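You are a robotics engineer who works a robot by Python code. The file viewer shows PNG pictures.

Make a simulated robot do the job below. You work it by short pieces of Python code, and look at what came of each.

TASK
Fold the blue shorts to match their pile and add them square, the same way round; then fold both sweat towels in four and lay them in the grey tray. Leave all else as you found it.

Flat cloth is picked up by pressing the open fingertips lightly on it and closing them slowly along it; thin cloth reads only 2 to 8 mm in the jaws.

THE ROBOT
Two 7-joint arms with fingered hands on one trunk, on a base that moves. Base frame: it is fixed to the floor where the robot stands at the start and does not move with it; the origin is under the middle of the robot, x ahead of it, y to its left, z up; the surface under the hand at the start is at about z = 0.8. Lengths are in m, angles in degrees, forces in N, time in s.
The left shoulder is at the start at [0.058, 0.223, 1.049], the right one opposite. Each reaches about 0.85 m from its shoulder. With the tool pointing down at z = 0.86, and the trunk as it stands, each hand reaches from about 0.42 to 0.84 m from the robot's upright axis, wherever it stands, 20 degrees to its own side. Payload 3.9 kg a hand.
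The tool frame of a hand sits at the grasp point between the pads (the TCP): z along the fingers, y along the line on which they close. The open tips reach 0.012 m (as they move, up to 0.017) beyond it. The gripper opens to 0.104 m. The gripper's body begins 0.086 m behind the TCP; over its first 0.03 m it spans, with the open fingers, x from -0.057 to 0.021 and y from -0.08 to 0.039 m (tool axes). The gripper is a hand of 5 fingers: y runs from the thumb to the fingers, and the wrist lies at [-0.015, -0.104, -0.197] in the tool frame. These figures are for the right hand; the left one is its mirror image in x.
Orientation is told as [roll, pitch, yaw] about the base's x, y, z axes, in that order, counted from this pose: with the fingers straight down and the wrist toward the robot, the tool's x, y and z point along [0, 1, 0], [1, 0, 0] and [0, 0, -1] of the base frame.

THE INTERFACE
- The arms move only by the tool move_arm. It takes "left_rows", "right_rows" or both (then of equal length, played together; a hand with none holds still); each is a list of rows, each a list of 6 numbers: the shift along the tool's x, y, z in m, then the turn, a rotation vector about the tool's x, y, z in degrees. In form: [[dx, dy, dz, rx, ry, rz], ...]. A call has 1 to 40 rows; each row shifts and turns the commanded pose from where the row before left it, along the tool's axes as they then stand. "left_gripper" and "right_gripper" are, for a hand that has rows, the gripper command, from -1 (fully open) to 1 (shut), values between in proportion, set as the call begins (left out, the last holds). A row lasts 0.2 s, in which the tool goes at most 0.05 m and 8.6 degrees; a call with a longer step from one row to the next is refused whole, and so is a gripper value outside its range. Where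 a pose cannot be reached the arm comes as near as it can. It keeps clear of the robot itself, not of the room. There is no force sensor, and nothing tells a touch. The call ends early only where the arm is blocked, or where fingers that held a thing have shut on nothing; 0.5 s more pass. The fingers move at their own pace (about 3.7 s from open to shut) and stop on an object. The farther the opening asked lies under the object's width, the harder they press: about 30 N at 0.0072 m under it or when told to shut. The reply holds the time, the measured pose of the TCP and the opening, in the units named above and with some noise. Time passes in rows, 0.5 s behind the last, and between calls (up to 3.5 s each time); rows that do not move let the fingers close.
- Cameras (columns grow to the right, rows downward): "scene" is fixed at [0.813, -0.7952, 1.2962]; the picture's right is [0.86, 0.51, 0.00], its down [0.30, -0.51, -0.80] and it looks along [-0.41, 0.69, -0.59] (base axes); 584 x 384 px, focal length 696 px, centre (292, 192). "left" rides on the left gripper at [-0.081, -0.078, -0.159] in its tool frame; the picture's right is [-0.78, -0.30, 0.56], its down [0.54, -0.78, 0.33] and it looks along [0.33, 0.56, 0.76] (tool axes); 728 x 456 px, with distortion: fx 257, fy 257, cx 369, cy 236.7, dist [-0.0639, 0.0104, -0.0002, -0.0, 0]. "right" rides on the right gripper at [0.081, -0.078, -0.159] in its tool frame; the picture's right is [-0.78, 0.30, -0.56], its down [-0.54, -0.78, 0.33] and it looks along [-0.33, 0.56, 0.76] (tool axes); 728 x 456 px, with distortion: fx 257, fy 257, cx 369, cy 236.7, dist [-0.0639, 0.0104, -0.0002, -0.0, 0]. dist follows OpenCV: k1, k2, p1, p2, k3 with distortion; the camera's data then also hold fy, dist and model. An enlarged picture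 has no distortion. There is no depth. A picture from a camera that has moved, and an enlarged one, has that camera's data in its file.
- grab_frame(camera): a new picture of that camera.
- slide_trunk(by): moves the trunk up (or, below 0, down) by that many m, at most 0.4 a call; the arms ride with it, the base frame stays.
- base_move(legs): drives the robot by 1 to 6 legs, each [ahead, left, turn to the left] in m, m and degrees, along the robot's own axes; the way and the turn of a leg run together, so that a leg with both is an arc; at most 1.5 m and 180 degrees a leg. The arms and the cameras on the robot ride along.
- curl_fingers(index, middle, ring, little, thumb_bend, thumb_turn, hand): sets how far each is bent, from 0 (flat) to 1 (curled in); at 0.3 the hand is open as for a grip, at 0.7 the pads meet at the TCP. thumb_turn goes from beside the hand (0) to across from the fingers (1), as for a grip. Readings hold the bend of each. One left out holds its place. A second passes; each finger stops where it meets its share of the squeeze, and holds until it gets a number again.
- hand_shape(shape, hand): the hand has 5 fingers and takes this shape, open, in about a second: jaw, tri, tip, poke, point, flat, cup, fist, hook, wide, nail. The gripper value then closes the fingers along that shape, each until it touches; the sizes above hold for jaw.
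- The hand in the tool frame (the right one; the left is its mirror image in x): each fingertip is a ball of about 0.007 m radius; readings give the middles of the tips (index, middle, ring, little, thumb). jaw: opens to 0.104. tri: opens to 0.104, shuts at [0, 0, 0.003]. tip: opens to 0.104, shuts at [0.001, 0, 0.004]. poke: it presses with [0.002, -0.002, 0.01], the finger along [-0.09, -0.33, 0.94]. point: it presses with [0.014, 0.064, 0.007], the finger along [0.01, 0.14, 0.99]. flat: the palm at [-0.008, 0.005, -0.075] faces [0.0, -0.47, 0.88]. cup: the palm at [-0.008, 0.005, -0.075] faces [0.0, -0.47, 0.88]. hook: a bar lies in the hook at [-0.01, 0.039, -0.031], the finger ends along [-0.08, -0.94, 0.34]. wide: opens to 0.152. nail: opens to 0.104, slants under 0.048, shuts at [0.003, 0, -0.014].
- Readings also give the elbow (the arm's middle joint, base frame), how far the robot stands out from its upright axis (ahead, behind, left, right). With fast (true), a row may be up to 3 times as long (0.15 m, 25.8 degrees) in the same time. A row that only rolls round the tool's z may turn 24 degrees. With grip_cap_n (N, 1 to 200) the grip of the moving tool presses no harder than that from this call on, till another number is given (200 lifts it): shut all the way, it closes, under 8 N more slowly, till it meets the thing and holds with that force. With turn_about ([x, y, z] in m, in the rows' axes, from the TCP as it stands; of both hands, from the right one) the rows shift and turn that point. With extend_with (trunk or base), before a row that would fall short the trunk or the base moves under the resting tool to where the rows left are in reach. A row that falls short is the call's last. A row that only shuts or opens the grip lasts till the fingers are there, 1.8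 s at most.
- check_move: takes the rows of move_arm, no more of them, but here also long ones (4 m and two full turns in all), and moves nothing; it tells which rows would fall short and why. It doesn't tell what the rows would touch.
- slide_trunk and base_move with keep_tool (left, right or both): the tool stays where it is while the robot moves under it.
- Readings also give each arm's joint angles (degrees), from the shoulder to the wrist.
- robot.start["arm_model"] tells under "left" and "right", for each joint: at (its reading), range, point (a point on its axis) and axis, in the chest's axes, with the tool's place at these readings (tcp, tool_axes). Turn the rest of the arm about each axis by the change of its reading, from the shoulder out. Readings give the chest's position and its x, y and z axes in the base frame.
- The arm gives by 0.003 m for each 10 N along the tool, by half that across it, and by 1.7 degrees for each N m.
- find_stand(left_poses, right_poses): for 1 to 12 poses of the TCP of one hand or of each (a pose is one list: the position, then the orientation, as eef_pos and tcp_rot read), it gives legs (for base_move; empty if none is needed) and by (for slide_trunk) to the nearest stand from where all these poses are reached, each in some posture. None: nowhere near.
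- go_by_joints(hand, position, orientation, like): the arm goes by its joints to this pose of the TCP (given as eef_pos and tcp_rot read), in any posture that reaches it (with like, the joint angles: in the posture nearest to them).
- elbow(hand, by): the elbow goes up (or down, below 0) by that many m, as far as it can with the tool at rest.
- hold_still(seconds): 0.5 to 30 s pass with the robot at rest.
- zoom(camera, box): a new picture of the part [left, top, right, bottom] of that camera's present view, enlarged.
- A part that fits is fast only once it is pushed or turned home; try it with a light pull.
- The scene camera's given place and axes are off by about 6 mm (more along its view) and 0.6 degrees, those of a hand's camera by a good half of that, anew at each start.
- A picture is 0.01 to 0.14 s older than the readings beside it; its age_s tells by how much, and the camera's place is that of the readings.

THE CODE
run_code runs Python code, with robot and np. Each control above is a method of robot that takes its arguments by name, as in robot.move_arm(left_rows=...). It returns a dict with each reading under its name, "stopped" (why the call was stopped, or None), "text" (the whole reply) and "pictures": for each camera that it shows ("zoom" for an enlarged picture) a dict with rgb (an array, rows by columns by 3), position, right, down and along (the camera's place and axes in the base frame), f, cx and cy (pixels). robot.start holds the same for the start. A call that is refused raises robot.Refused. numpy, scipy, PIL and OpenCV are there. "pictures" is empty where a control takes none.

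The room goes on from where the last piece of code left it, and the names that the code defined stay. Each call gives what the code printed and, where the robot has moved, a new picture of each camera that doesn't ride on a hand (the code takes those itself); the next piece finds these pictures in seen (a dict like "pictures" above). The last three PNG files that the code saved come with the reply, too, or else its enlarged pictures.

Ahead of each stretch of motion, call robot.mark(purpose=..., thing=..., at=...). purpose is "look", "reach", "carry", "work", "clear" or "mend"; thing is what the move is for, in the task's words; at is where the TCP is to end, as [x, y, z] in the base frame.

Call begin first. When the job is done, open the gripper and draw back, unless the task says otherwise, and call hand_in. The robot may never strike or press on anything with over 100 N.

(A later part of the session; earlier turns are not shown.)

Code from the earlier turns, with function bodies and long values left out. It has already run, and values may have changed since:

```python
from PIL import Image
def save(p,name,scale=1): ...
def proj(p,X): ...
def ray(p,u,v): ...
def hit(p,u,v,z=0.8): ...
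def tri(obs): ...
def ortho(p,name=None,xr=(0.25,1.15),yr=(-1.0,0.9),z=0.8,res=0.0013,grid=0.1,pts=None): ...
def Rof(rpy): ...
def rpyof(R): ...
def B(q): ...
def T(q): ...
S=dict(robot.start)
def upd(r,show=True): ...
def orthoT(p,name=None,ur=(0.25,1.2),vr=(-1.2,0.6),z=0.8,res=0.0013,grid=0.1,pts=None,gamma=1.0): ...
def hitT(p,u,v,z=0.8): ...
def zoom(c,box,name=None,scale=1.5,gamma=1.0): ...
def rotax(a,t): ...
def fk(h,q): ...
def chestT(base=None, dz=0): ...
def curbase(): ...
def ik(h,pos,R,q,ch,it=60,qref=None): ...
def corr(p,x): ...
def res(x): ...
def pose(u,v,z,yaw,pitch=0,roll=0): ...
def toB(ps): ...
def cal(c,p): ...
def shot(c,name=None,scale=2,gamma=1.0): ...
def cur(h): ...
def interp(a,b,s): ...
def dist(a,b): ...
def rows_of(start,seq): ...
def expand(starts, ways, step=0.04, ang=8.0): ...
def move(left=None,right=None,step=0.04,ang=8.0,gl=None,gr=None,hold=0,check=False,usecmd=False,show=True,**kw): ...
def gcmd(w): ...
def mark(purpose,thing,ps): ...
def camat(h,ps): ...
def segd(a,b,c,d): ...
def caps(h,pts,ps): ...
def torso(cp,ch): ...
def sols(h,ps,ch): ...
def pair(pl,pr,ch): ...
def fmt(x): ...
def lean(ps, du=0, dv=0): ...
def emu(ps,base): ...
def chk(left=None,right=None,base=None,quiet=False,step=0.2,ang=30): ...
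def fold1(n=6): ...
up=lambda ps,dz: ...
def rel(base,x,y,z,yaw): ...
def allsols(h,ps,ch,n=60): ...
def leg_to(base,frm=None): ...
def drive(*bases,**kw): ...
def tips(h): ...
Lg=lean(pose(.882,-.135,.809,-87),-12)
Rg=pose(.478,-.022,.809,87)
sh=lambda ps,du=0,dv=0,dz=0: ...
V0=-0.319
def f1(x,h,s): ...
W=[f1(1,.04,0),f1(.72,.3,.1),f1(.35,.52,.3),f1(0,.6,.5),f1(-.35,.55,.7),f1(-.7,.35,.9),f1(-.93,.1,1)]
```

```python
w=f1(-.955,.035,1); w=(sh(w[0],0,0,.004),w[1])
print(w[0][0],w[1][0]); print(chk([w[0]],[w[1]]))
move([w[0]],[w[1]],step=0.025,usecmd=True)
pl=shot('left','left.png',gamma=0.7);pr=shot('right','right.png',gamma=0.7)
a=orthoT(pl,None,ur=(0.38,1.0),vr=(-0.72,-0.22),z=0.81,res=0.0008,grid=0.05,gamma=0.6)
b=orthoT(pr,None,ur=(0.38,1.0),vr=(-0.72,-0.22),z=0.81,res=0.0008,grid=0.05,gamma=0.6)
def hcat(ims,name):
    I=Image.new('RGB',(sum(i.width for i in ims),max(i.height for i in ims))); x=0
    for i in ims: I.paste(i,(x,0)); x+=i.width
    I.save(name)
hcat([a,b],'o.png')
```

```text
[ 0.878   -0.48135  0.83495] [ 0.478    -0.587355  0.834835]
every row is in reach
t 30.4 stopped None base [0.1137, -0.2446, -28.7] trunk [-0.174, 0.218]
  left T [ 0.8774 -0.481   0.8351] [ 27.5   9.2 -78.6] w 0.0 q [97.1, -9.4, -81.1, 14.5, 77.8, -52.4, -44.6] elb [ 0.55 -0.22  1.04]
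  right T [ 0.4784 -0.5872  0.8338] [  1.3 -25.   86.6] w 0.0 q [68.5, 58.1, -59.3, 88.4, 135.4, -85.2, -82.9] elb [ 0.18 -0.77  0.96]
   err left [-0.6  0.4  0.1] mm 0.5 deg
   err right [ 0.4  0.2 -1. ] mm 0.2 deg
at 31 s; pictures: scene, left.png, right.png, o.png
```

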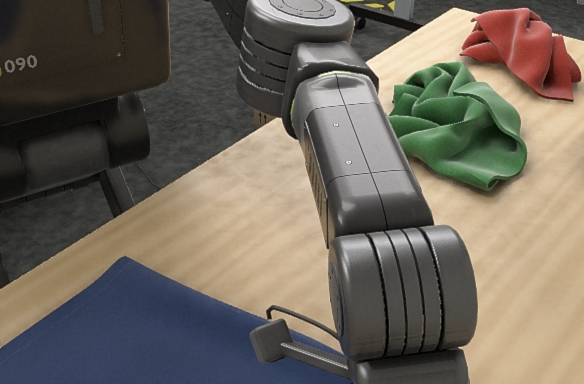

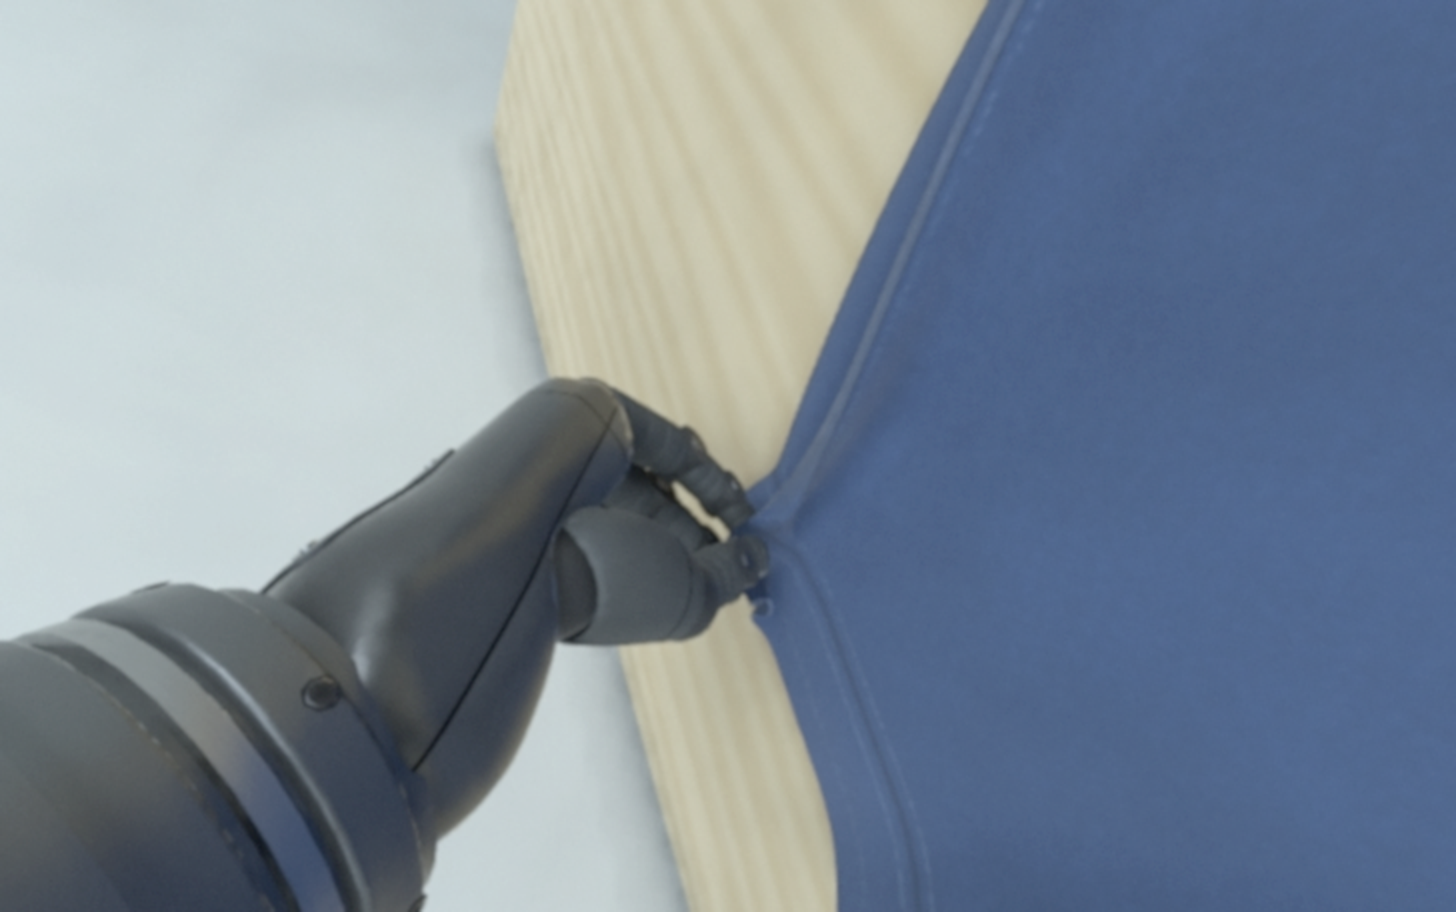

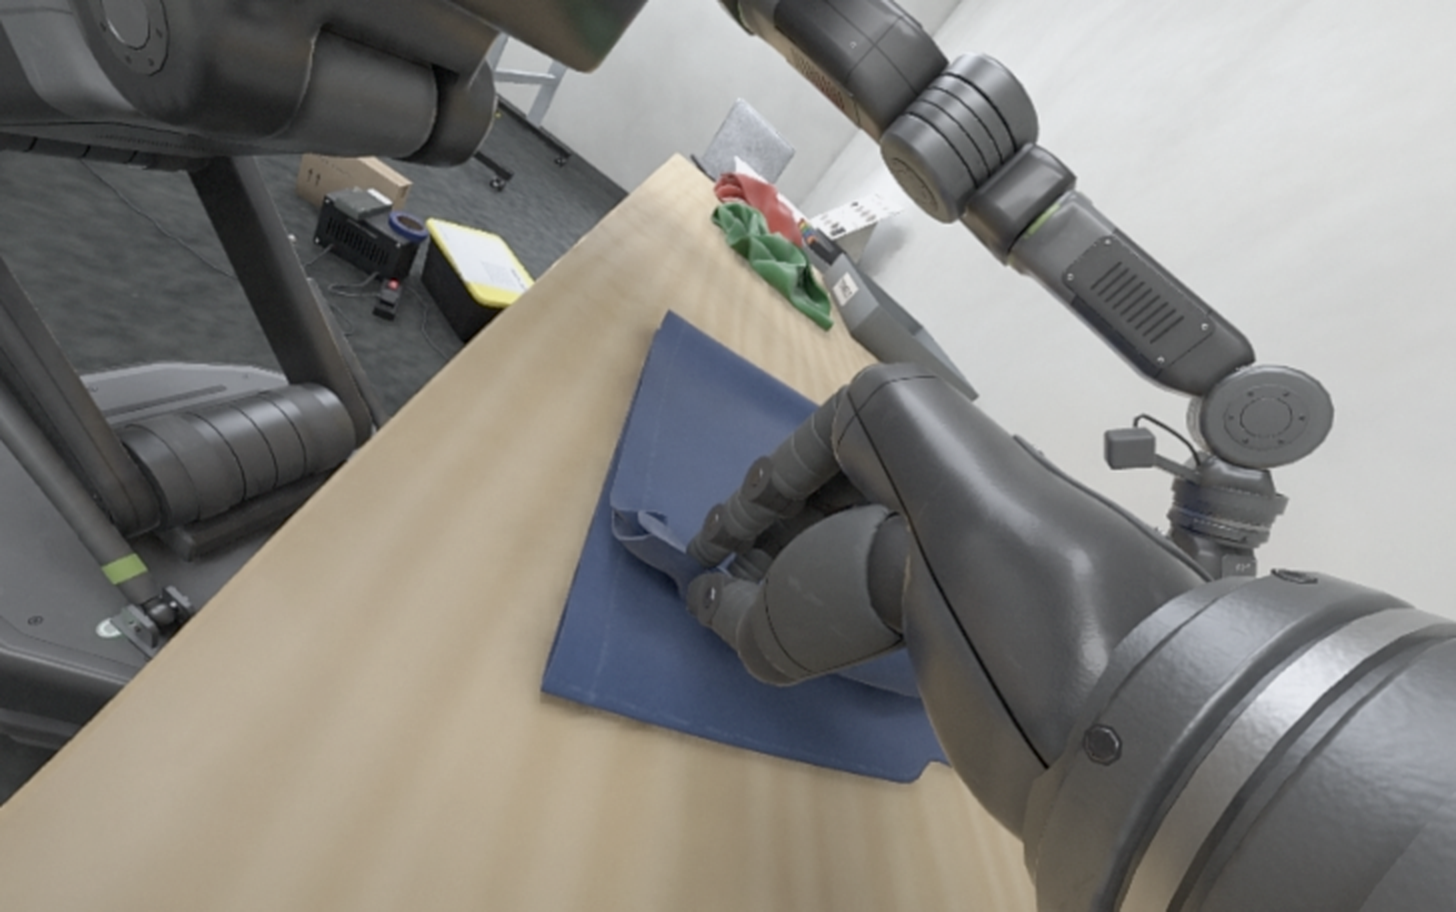

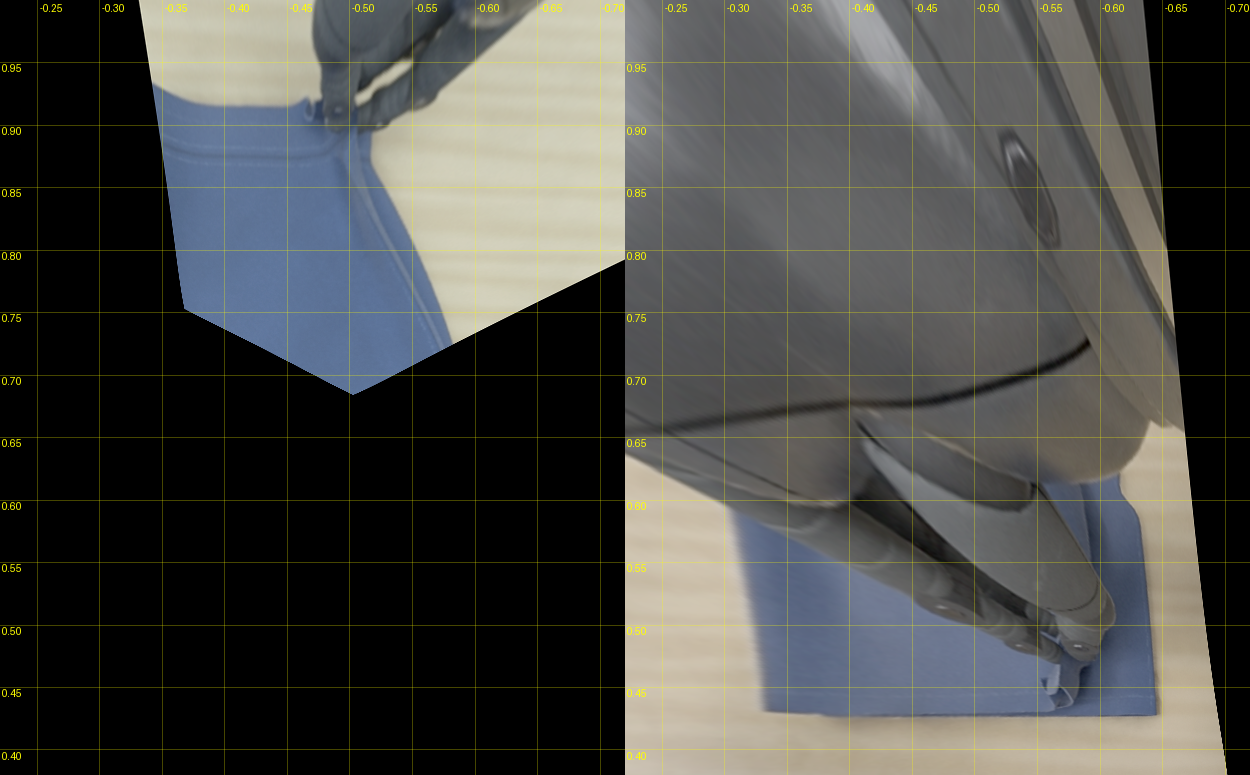

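```python
print(hitT(shot('scene'),124,258,0.812))
wl=sh(w[0],-.001,-.005,-.008); wr=sh(w[1],0,-.018,-.008)
print(chk([wl],[wr]))
move([wl],[wr],step=0.008,usecmd=True,show=False)
mark('clear','blue shorts',sh(wr,0,-.02,.06))
wl2=lean(pose(.86,-.49,.885,-72),-25,-8); wr2=sh(wr,0,-.025,.06)
print(chk([sh(wl,-.003,-.004,.01),wl2],[sh(wr,0,-.012,.01),wr2]))
move([sh(wl,-.003,-.004,.01),wl2],[sh(wr,0,-.012,.01),wr2],step=[0.002,0.02],gl=gcmd(.055),gr=gcmd(.055),usecmd=True)
pl=shot('left','left.png',gamma=0.7);pr=shot('right','right.png',gamma=0.7)
```

```text
[ 0.42904506 -0.35007923  0.812     ]
every row is in reach
left hand would fall short: row 1 (row 1: the arm is stretched; short by 0.014 m and 0.0 degrees; another posture of the arm reaches the last pose; with extend_with the robot looks for a place from which the rows are in reach)
t 35.6 stopped None base [0.1137, -0.2446, -28.7] trunk [-0.174, 0.218]
  left T [ 0.8586 -0.4882  0.8859] [ 26.6   0.2 -74.1] w 0.0548 q [102.6, 4.7, -91.4, 44.5, 76.8, -49.2, -16.7] elb [ 0.59 -0.15  1.06]
  right T [ 0.4771 -0.6308  0.8856] [  1.3 -25.   86.6] w 0.054 q [74.7, 59.1, -57.2, 82.0, 138.0, -94.4, -81.1] elb [ 0.19 -0.77  0.98]
   err left [-1.4  1.8  0.9] mm 0.6 deg
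   err right [-0.9 -0.4 -1.2] mm 0.2 deg
at 36 s; pictures: scene, left.png, right.png
```

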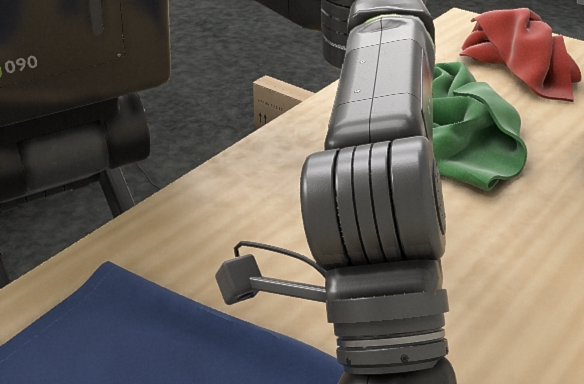

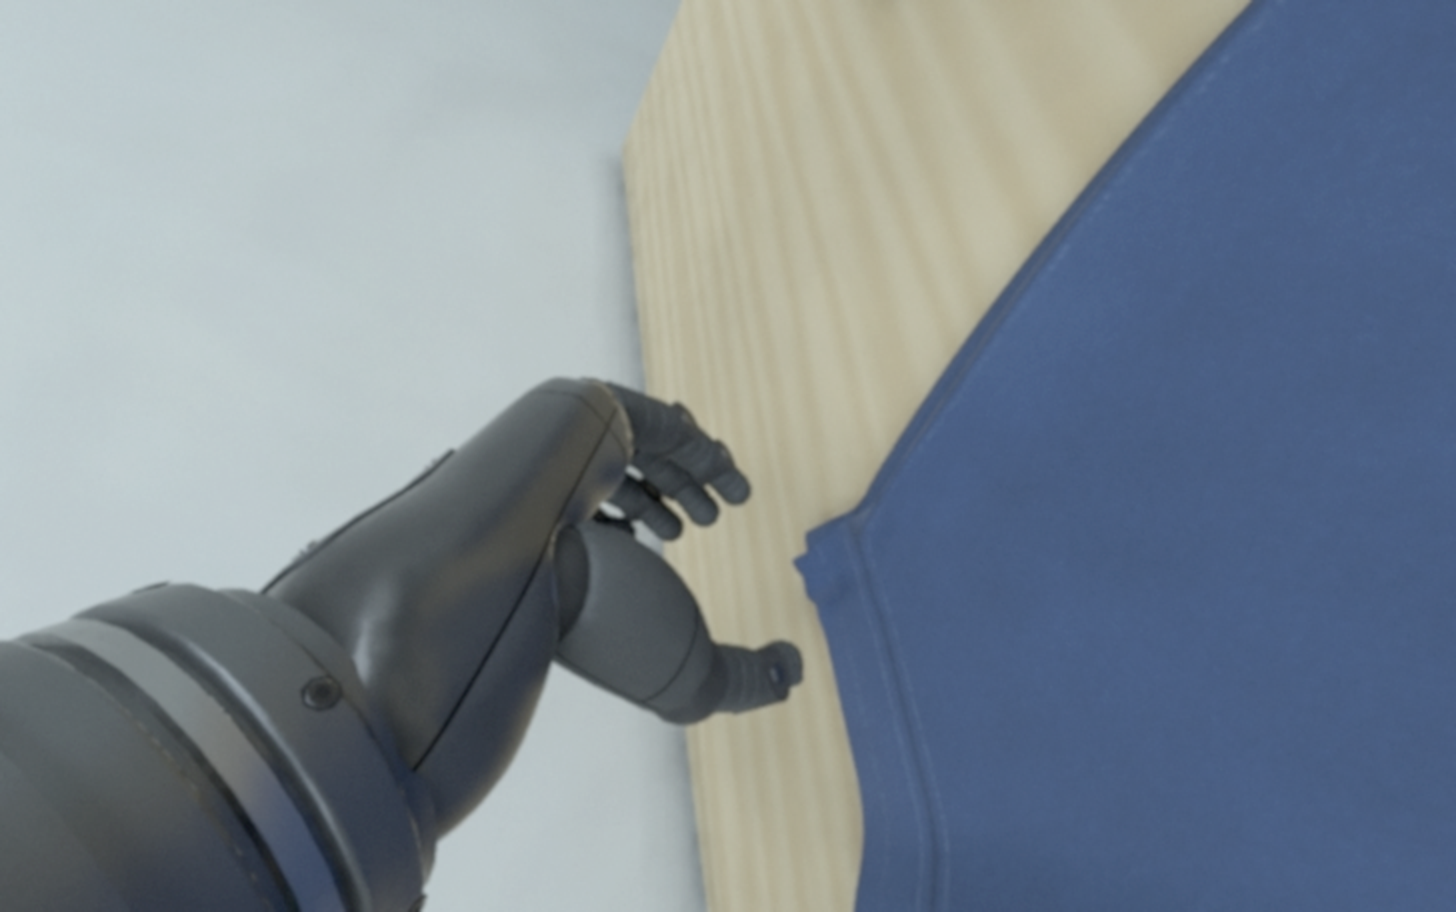

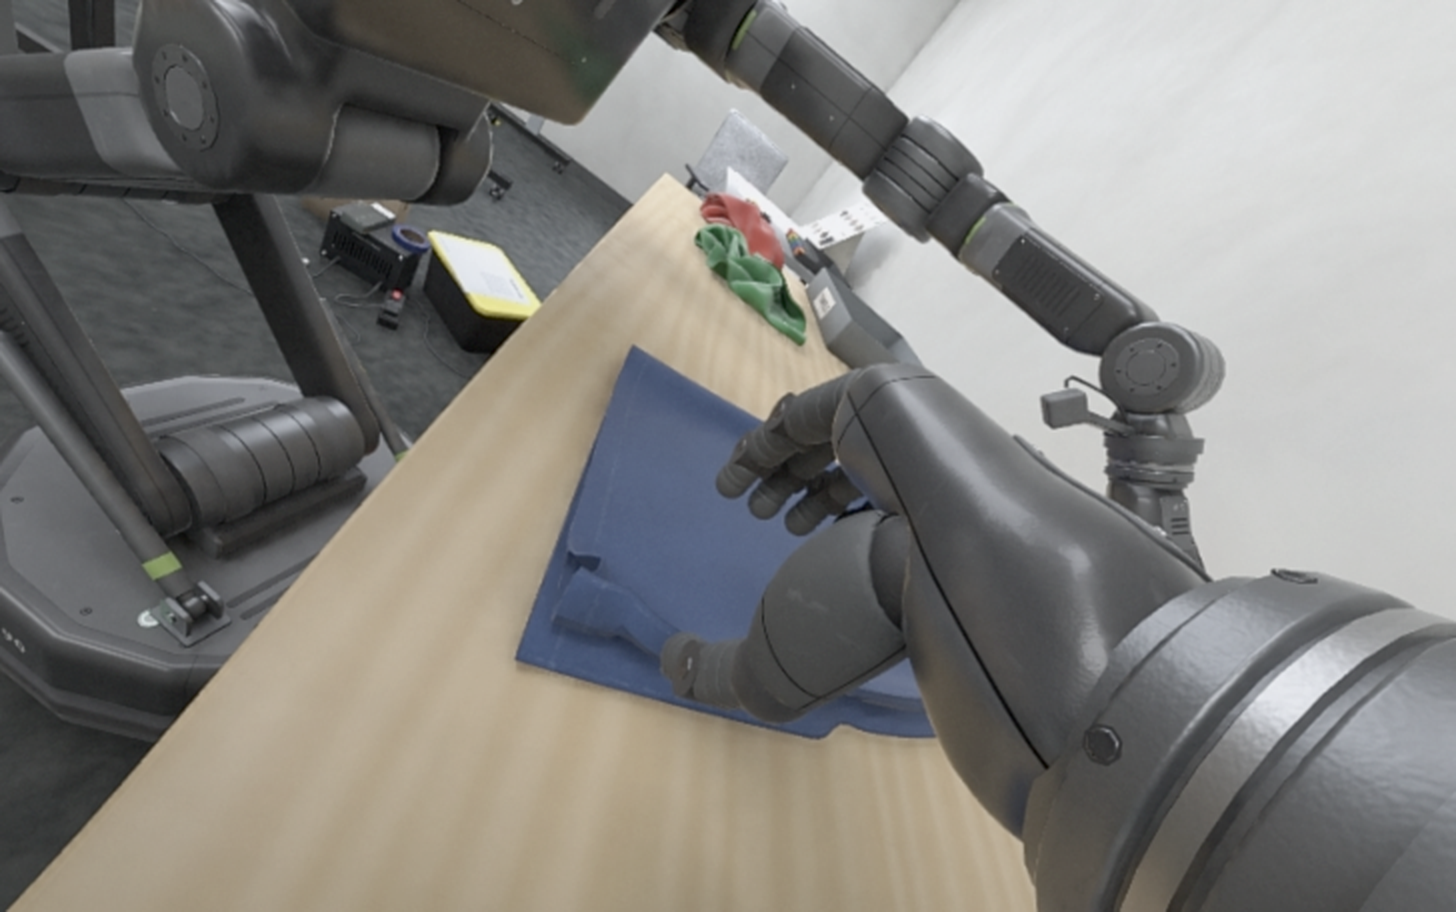

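```python
zr=zoom('right',[240,240,480,390],'z1.png',2,0.55)
zl=zoom('left',[370,220,490,330],'z2.png',1.5,0.55)
a=orthoT(pl,None,ur=(0.38,1.0),vr=(-0.72,-0.22),z=0.81,res=0.0008,grid=0.05,gamma=0.6)
b=orthoT(pr,None,ur=(0.38,1.0),vr=(-0.72,-0.22),z=0.81,res=0.0008,grid=0.05,gamma=0.6)
hcat([a,b],'o.png')
```

```text
at 36 s; pictures: z1.png, z2.png, o.png
```

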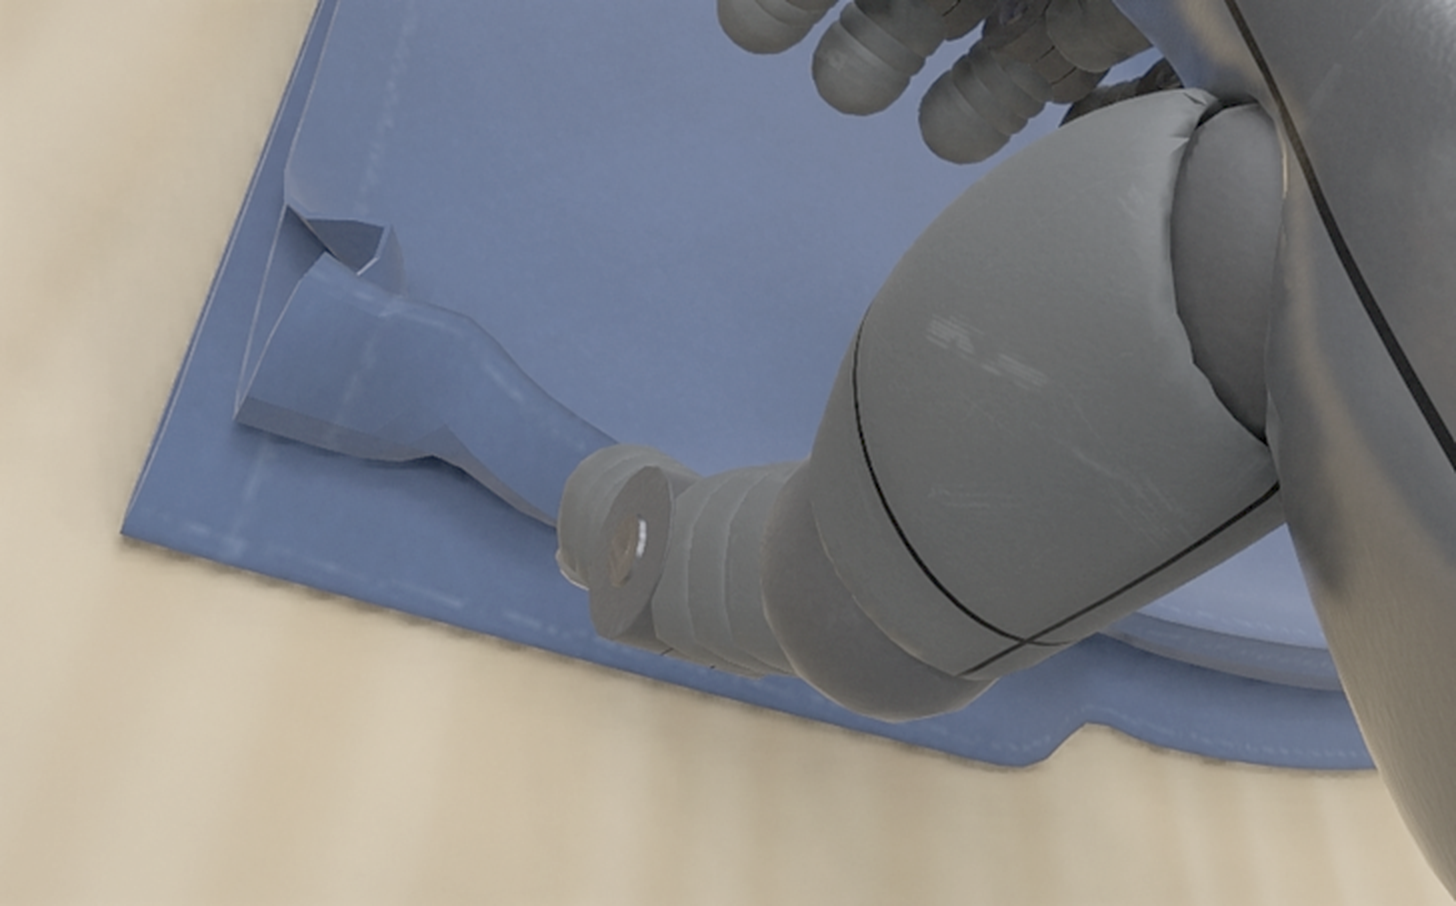

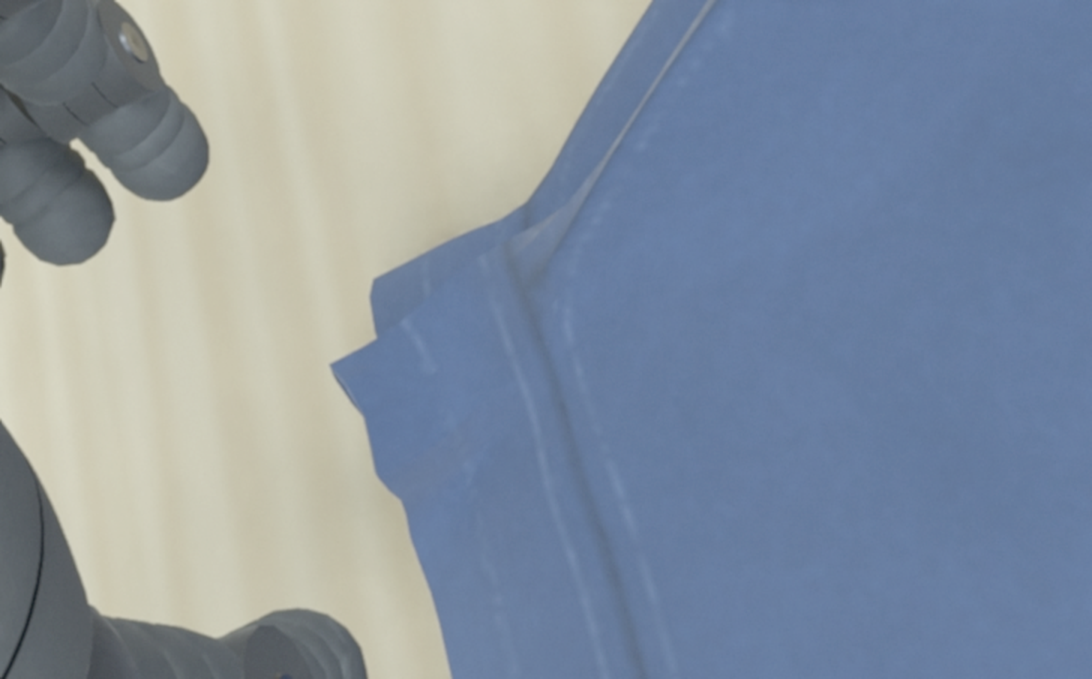

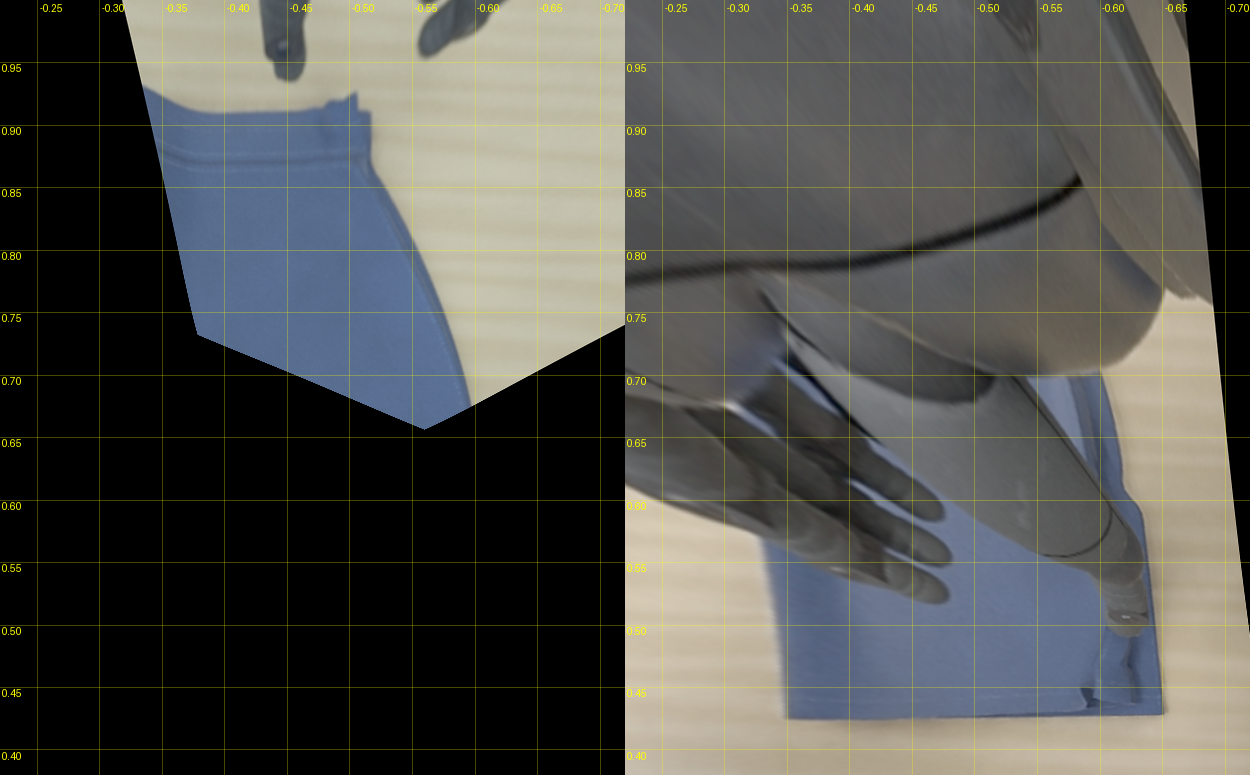

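```python
ps=shot('scene')
orthoT(ps,'o.png',ur=(0.38,0.85),vr=(-0.6,-0.15),z=0.81,res=0.0006,grid=0.05,gamma=0.6)
zs=zoom('scene',[150,260,380,384],'z1.png',2,0.55)
UC=0.637
def G(yl): return pose(UC,-.335,.812,yl),pose(UC,-.597,.812,90)
gl_,gr_=G(90)
for base in[(0.145,-0.227,-21),(0.1,-0.5,0),(0.1,-0.6,0),(0.1,-0.6,10),(0.1,-0.7,0),(0.1,-0.7,-10),(0.1,-0.7,-20),(0.1,-0.55,-15)]:
    print(base,fmt(pair(gl_,gr_,chestT(base))),[(round(o[0]),o[1],o[2]) for o in allsols('left',gl_,chestT(base),20)[:1]])
```

```text
(0.145, -0.227, -21)   98 [(6, array([ 110.,    4., -113.,   75.,  -75.,  109.,   -3.]), array([ 0.59, -0.15,  1.1 ]))]
(0.1, -0.5, 0)   98 [(10, array([ 111.,   18., -113.,   86.,   86., -105.,  154.]), array([ 0.48, -0.19,  1.1 ]))]
(0.1, -0.6, 0)   98 [(17, array([ 122.,   28., -130.,   93.,  -91.,   92.,  -32.]), array([ 0.44, -0.24,  1.15]))]
(0.1, -0.6, 10)   98 [(19, array([ 114.,   16., -120.,   81.,  -95.,   96.,  -39.]), array([ 0.42, -0.24,  1.12]))]
(0.1, -0.7, 0)   98 [(17, array([ 122.,   42., -130.,   93., -100.,   92.,  -43.]), array([ 0.4 , -0.27,  1.13]))]
(0.1, -0.7, -10)   98 [(12, array([ 128.,   59., -135.,  102.,   75.,  -95.,  140.]), array([ 0.41, -0.25,  1.12]))]
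(0.1, -0.7, -20)   R  [(26, array([-21., 121.,   3., 110.,  82., -82., 144.]), array([ 0.43, -0.28,  1.18]))]
(0.1, -0.55, -15)   98 [(12, array([ 120.,   47., -124.,  105.,  -95.,  103.,  -22.]), array([ 0.49, -0.19,  1.12]))]
at 36 s; pictures: o.png, z1.png
```

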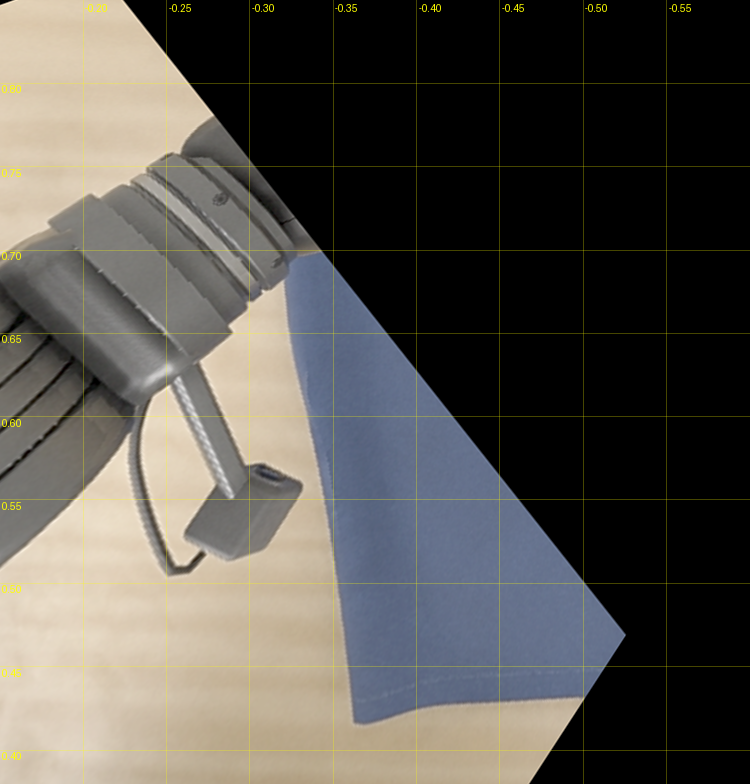

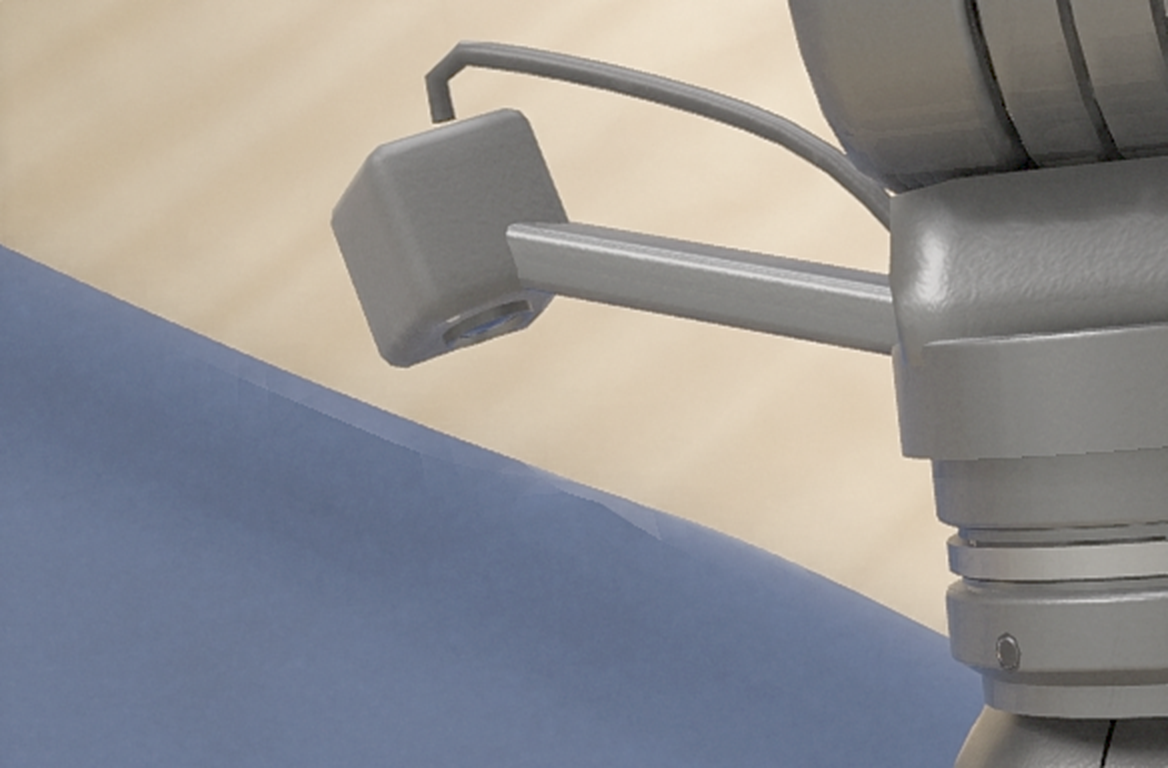

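```python
vs=np.arange(-0.85,-0.39,0.075); print(' '*22,' '.join('%5.2f'%v for v in vs))
for nmo,ya,yf in[('S',-115,-160),('P',-20,0)]:
 for hd in(-15,-30,-45,-60):
  for ub in(0.06,0.14):
   out=[]
   for v in vs:
    ch=chestT((ub,v,hd))
    a=pair(lean(pose(.73,-1.06,1.12,ya),0,25),lean(pose(.49,-1.06,1.12,-10),0,20),ch)
    f=pair(lean(pose(.73,-.775,.845,yf),0,10),lean(pose(.49,-.775,.845,5),0,10),ch)
    out.append(fmt(a).strip().rjust(3)+'/'+fmt(f).strip().ljust(3))
   print(nmo,hd,ub,' '.join(out))
```

```text
-0.85 -0.78 -0.70 -0.63 -0.55 -0.48 -0.40
S -15 0.06   L/L     L/L     L/L     L/L     L/L     L/L     L/L  
S -15 0.14 149/R     L/24    L/62    L/L     L/L     L/L     L/L  
S -30 0.06   L/R     L/-6    L/7     L/L     L/L     L/L     L/L  
S -30 0.14 151/R   151/R     L/60    L/111   L/126   L/L     L/L  
S -45 0.06 146/R   151/R     L/21    L/62    L/L     L/L     L/L  
S -45 0.14 151/R   151/R   151/23  151/83    L/126   L/126   L/L  
S -60 0.06 136/R   151/R   151/R     L/R     L/86    L/106   L/L  
S -60 0.14 139/R   151/R   151/R   151/33  151/100   L/126   L/126
P -15 0.06  79/70   62/81    L/81    L/81    L/81    L/L     L/L  
P -15 0.14  79/R    79/75   79/81    L/81    L/R     L/81    L/L  
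P -30 0.06  79/R    79/70   79/81    L/81    L/81    L/81    L/70 
P -30 0.14  79/R    79/R    79/81   79/81    L/81    L/81    L/81 
P -45 0.06  79/R    79/R    79/69   79/81    L/81    L/81    L/81 
P -45 0.14  79/R    79/R    79/27   79/81   79/81    L/81    L/81 
P -60 0.06  79/R    79/R    79/R    79/R    79/81    L/81    L/81 
P -60 0.14  79/R    79/R    79/R    79/33   79/81   79/81    L/81
at 36 s; pictures: none, as the robot has not moved
```

```python
Lg=lean(pose(UC,-.341,.811,-90),0,5); Rg=lean(pose(UC,-.596,.811,90),0,-5)
print(chk([up(Lg,.06),up(Lg,.03),Lg,up(Lg,.32)],[up(Rg,.06),up(Rg,.03),Rg,up(Rg,.32)]))
mark('reach','blue shorts',Rg)
move([up(Lg,.065),up(Lg,.035)],[up(Rg,.065),up(Rg,.035)],gl=gcmd(.042),gr=gcmd(.048))
pl=shot('left','left.png',gamma=0.7);pr=shot('right','right.png',gamma=0.7)
a=orthoT(pl,None,ur=(0.38,1.0),vr=(-0.72,-0.22),z=0.81,res=0.0008,grid=0.05,gamma=0.6,pts=tips('left'))
b=orthoT(pr,None,ur=(0.38,1.0),vr=(-0.72,-0.22),z=0.81,res=0.0008,grid=0.05,gamma=0.6,pts=tips('right'))
hcat([a,b],'o.png')
```

```text
right hand would fall short: row 4 (row 4: joint 6 at its end (1 is at the shoulder); short by 0.043 m and 0.0 degrees; no clear posture reaches the last pose from here; it does with the base 0.1 m ahead and 0.0 to the left; it does with the tool turned by [-4.0, -30.0, -3.0] degrees about the base axes; with extend_with the robot looks for a place from which the rows are in reach)
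t 38.2 stopped None base [0.1137, -0.2446, -28.7] trunk [-0.174, 0.218]
  left T [ 0.6365 -0.3419  0.8454] [ -0.2  -5.3 -89.7] w 0.0403 q [92.0, 45.5, -82.6, 107.0, 92.2, -51.4, -10.0] elb [0.59 0.08 1.02]
  right T [ 0.6378 -0.5953  0.846 ] [ 0.  -5.2 90.1] w 0.048 q [90.3, 28.3, -69.7, 50.8, 115.8, -95.4, -86.2] elb [ 0.35 -0.69  1.01]
   err left [-0.5 -0.9 -0.6] mm 0.5 deg
   err right [ 0.8  0.7 -0. ] mm 0.2 deg
at 38 s; pictures: scene, left.png, right.png, o.png
```

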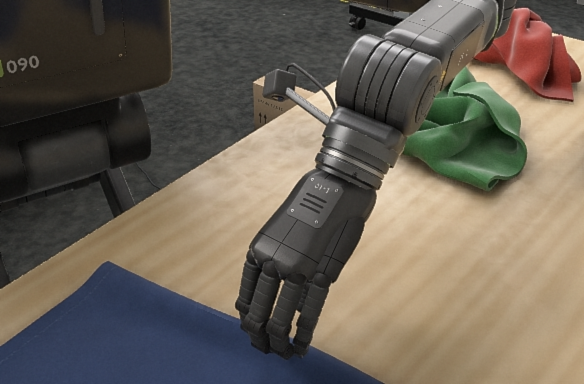

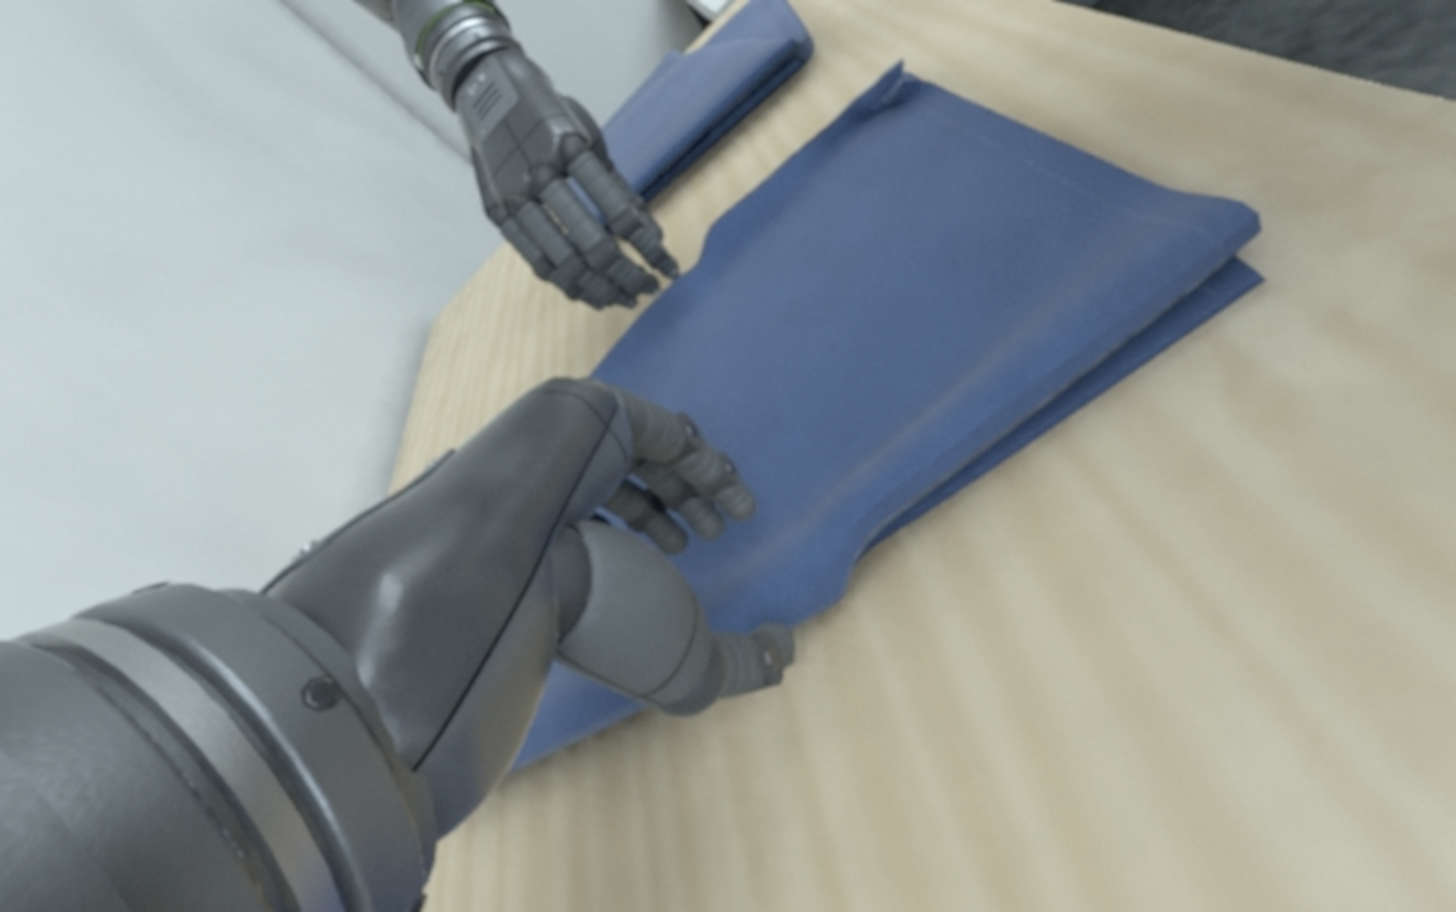

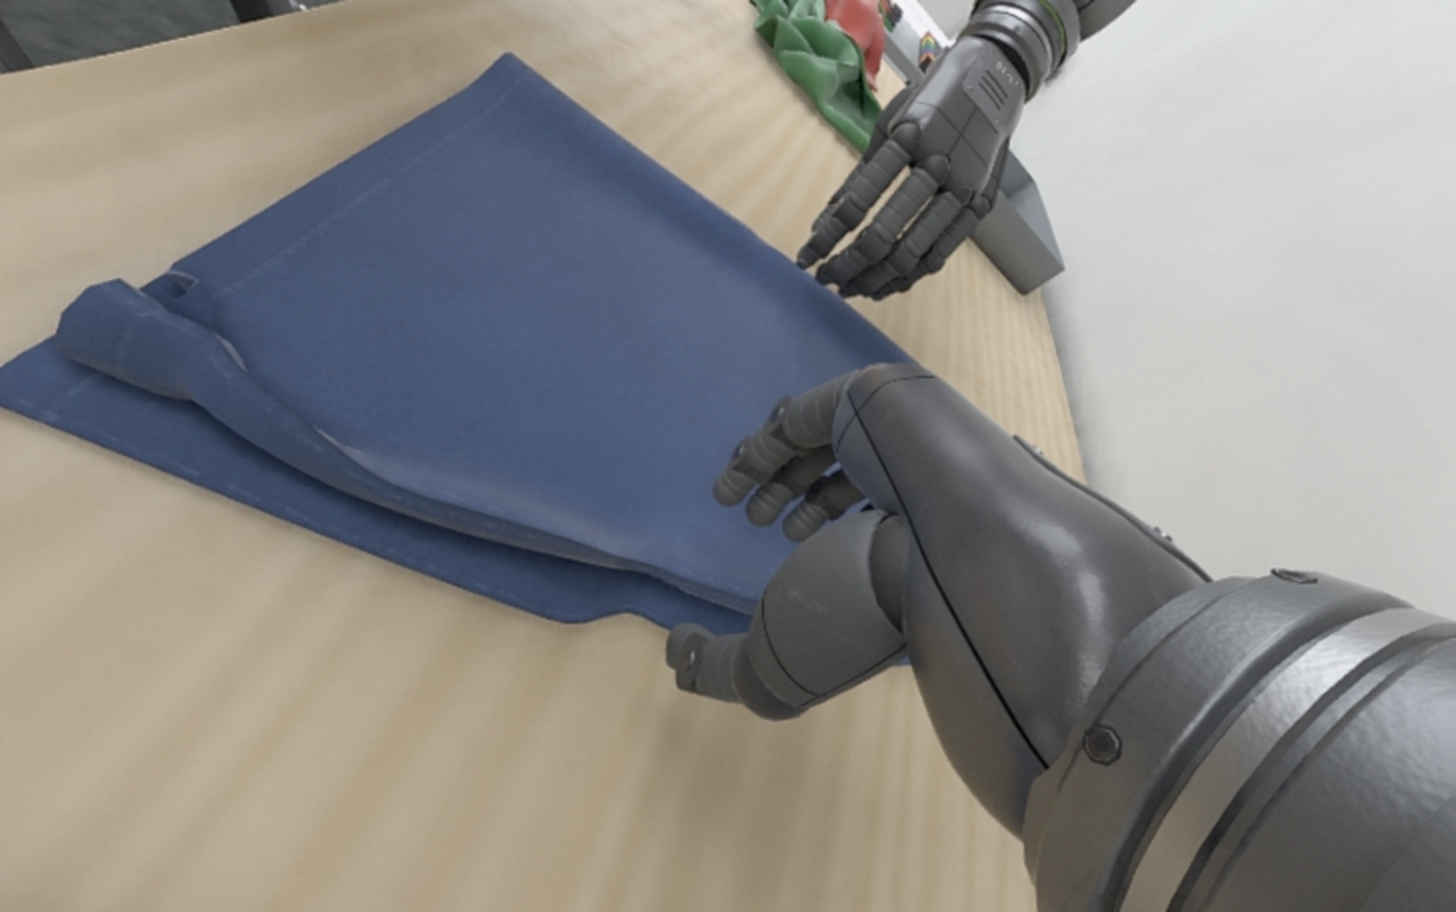

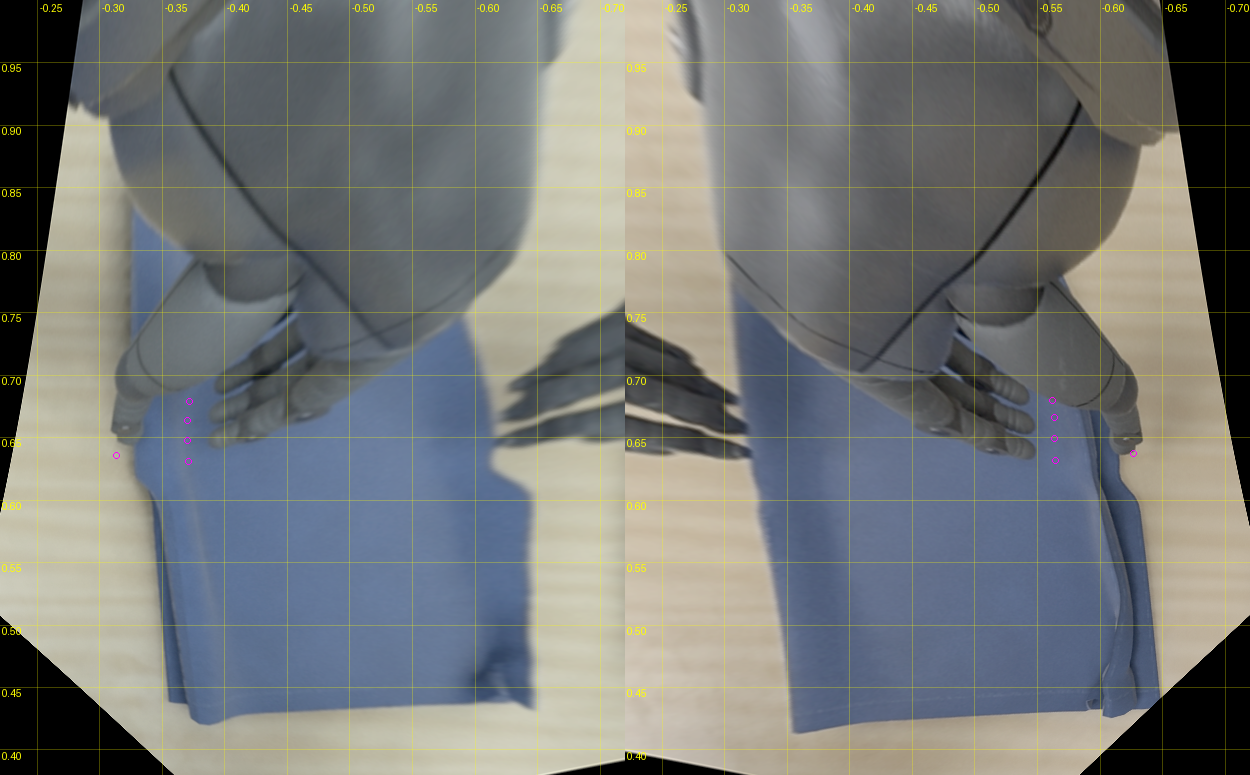

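```python
Lg=lean(pose(UC,-.338,.810,-90),0,5); Rg=lean(pose(UC,-.597,.810,90),0,-5)
move([up(Lg,.014),Lg],[up(Rg,.014),Rg],step=[0.02,0.007],usecmd=True)
print(tips('left').round(4)); print(tips('right').round(4))
pl=shot('left','left.png',gamma=0.7);pr=shot('right','right.png',gamma=0.7)
```

```text
t 39.4 stopped None base [0.1137, -0.2446, -28.7] trunk [-0.174, 0.218]
  left T [ 0.636  -0.3391  0.8141] [  0.   -5.4 -89.7] w 0.0405 q [88.8, 45.6, -84.9, 106.3, 89.8, -47.8, -11.5] elb [0.58 0.08 1.01]
  right T [ 0.6373 -0.5958  0.8143] [-0.2 -5.  90. ] w 0.0483 q [87.0, 27.5, -69.8, 49.1, 114.3, -93.4, -89.3] elb [ 0.35 -0.69  0.99]
   err left [-1.  -1.1  4.1] mm 0.5 deg
   err right [0.3 1.2 4.3] mm 0.2 deg
[[ 0.63   -0.368   0.8126]
 [ 0.6474 -0.3671  0.8128]
 [ 0.6629 -0.3675  0.8166]
 [ 0.6783 -0.3684  0.829 ]
 [ 0.6354 -0.3107  0.8085]]
[[ 0.6314 -0.5646  0.8128]
 [ 0.649  -0.5641  0.813 ]
 [ 0.6657 -0.5638  0.8177]
 [ 0.6787 -0.5627  0.8297]
 [ 0.6363 -0.6274  0.8092]]
at 39 s; pictures: scene, left.png, right.png
```

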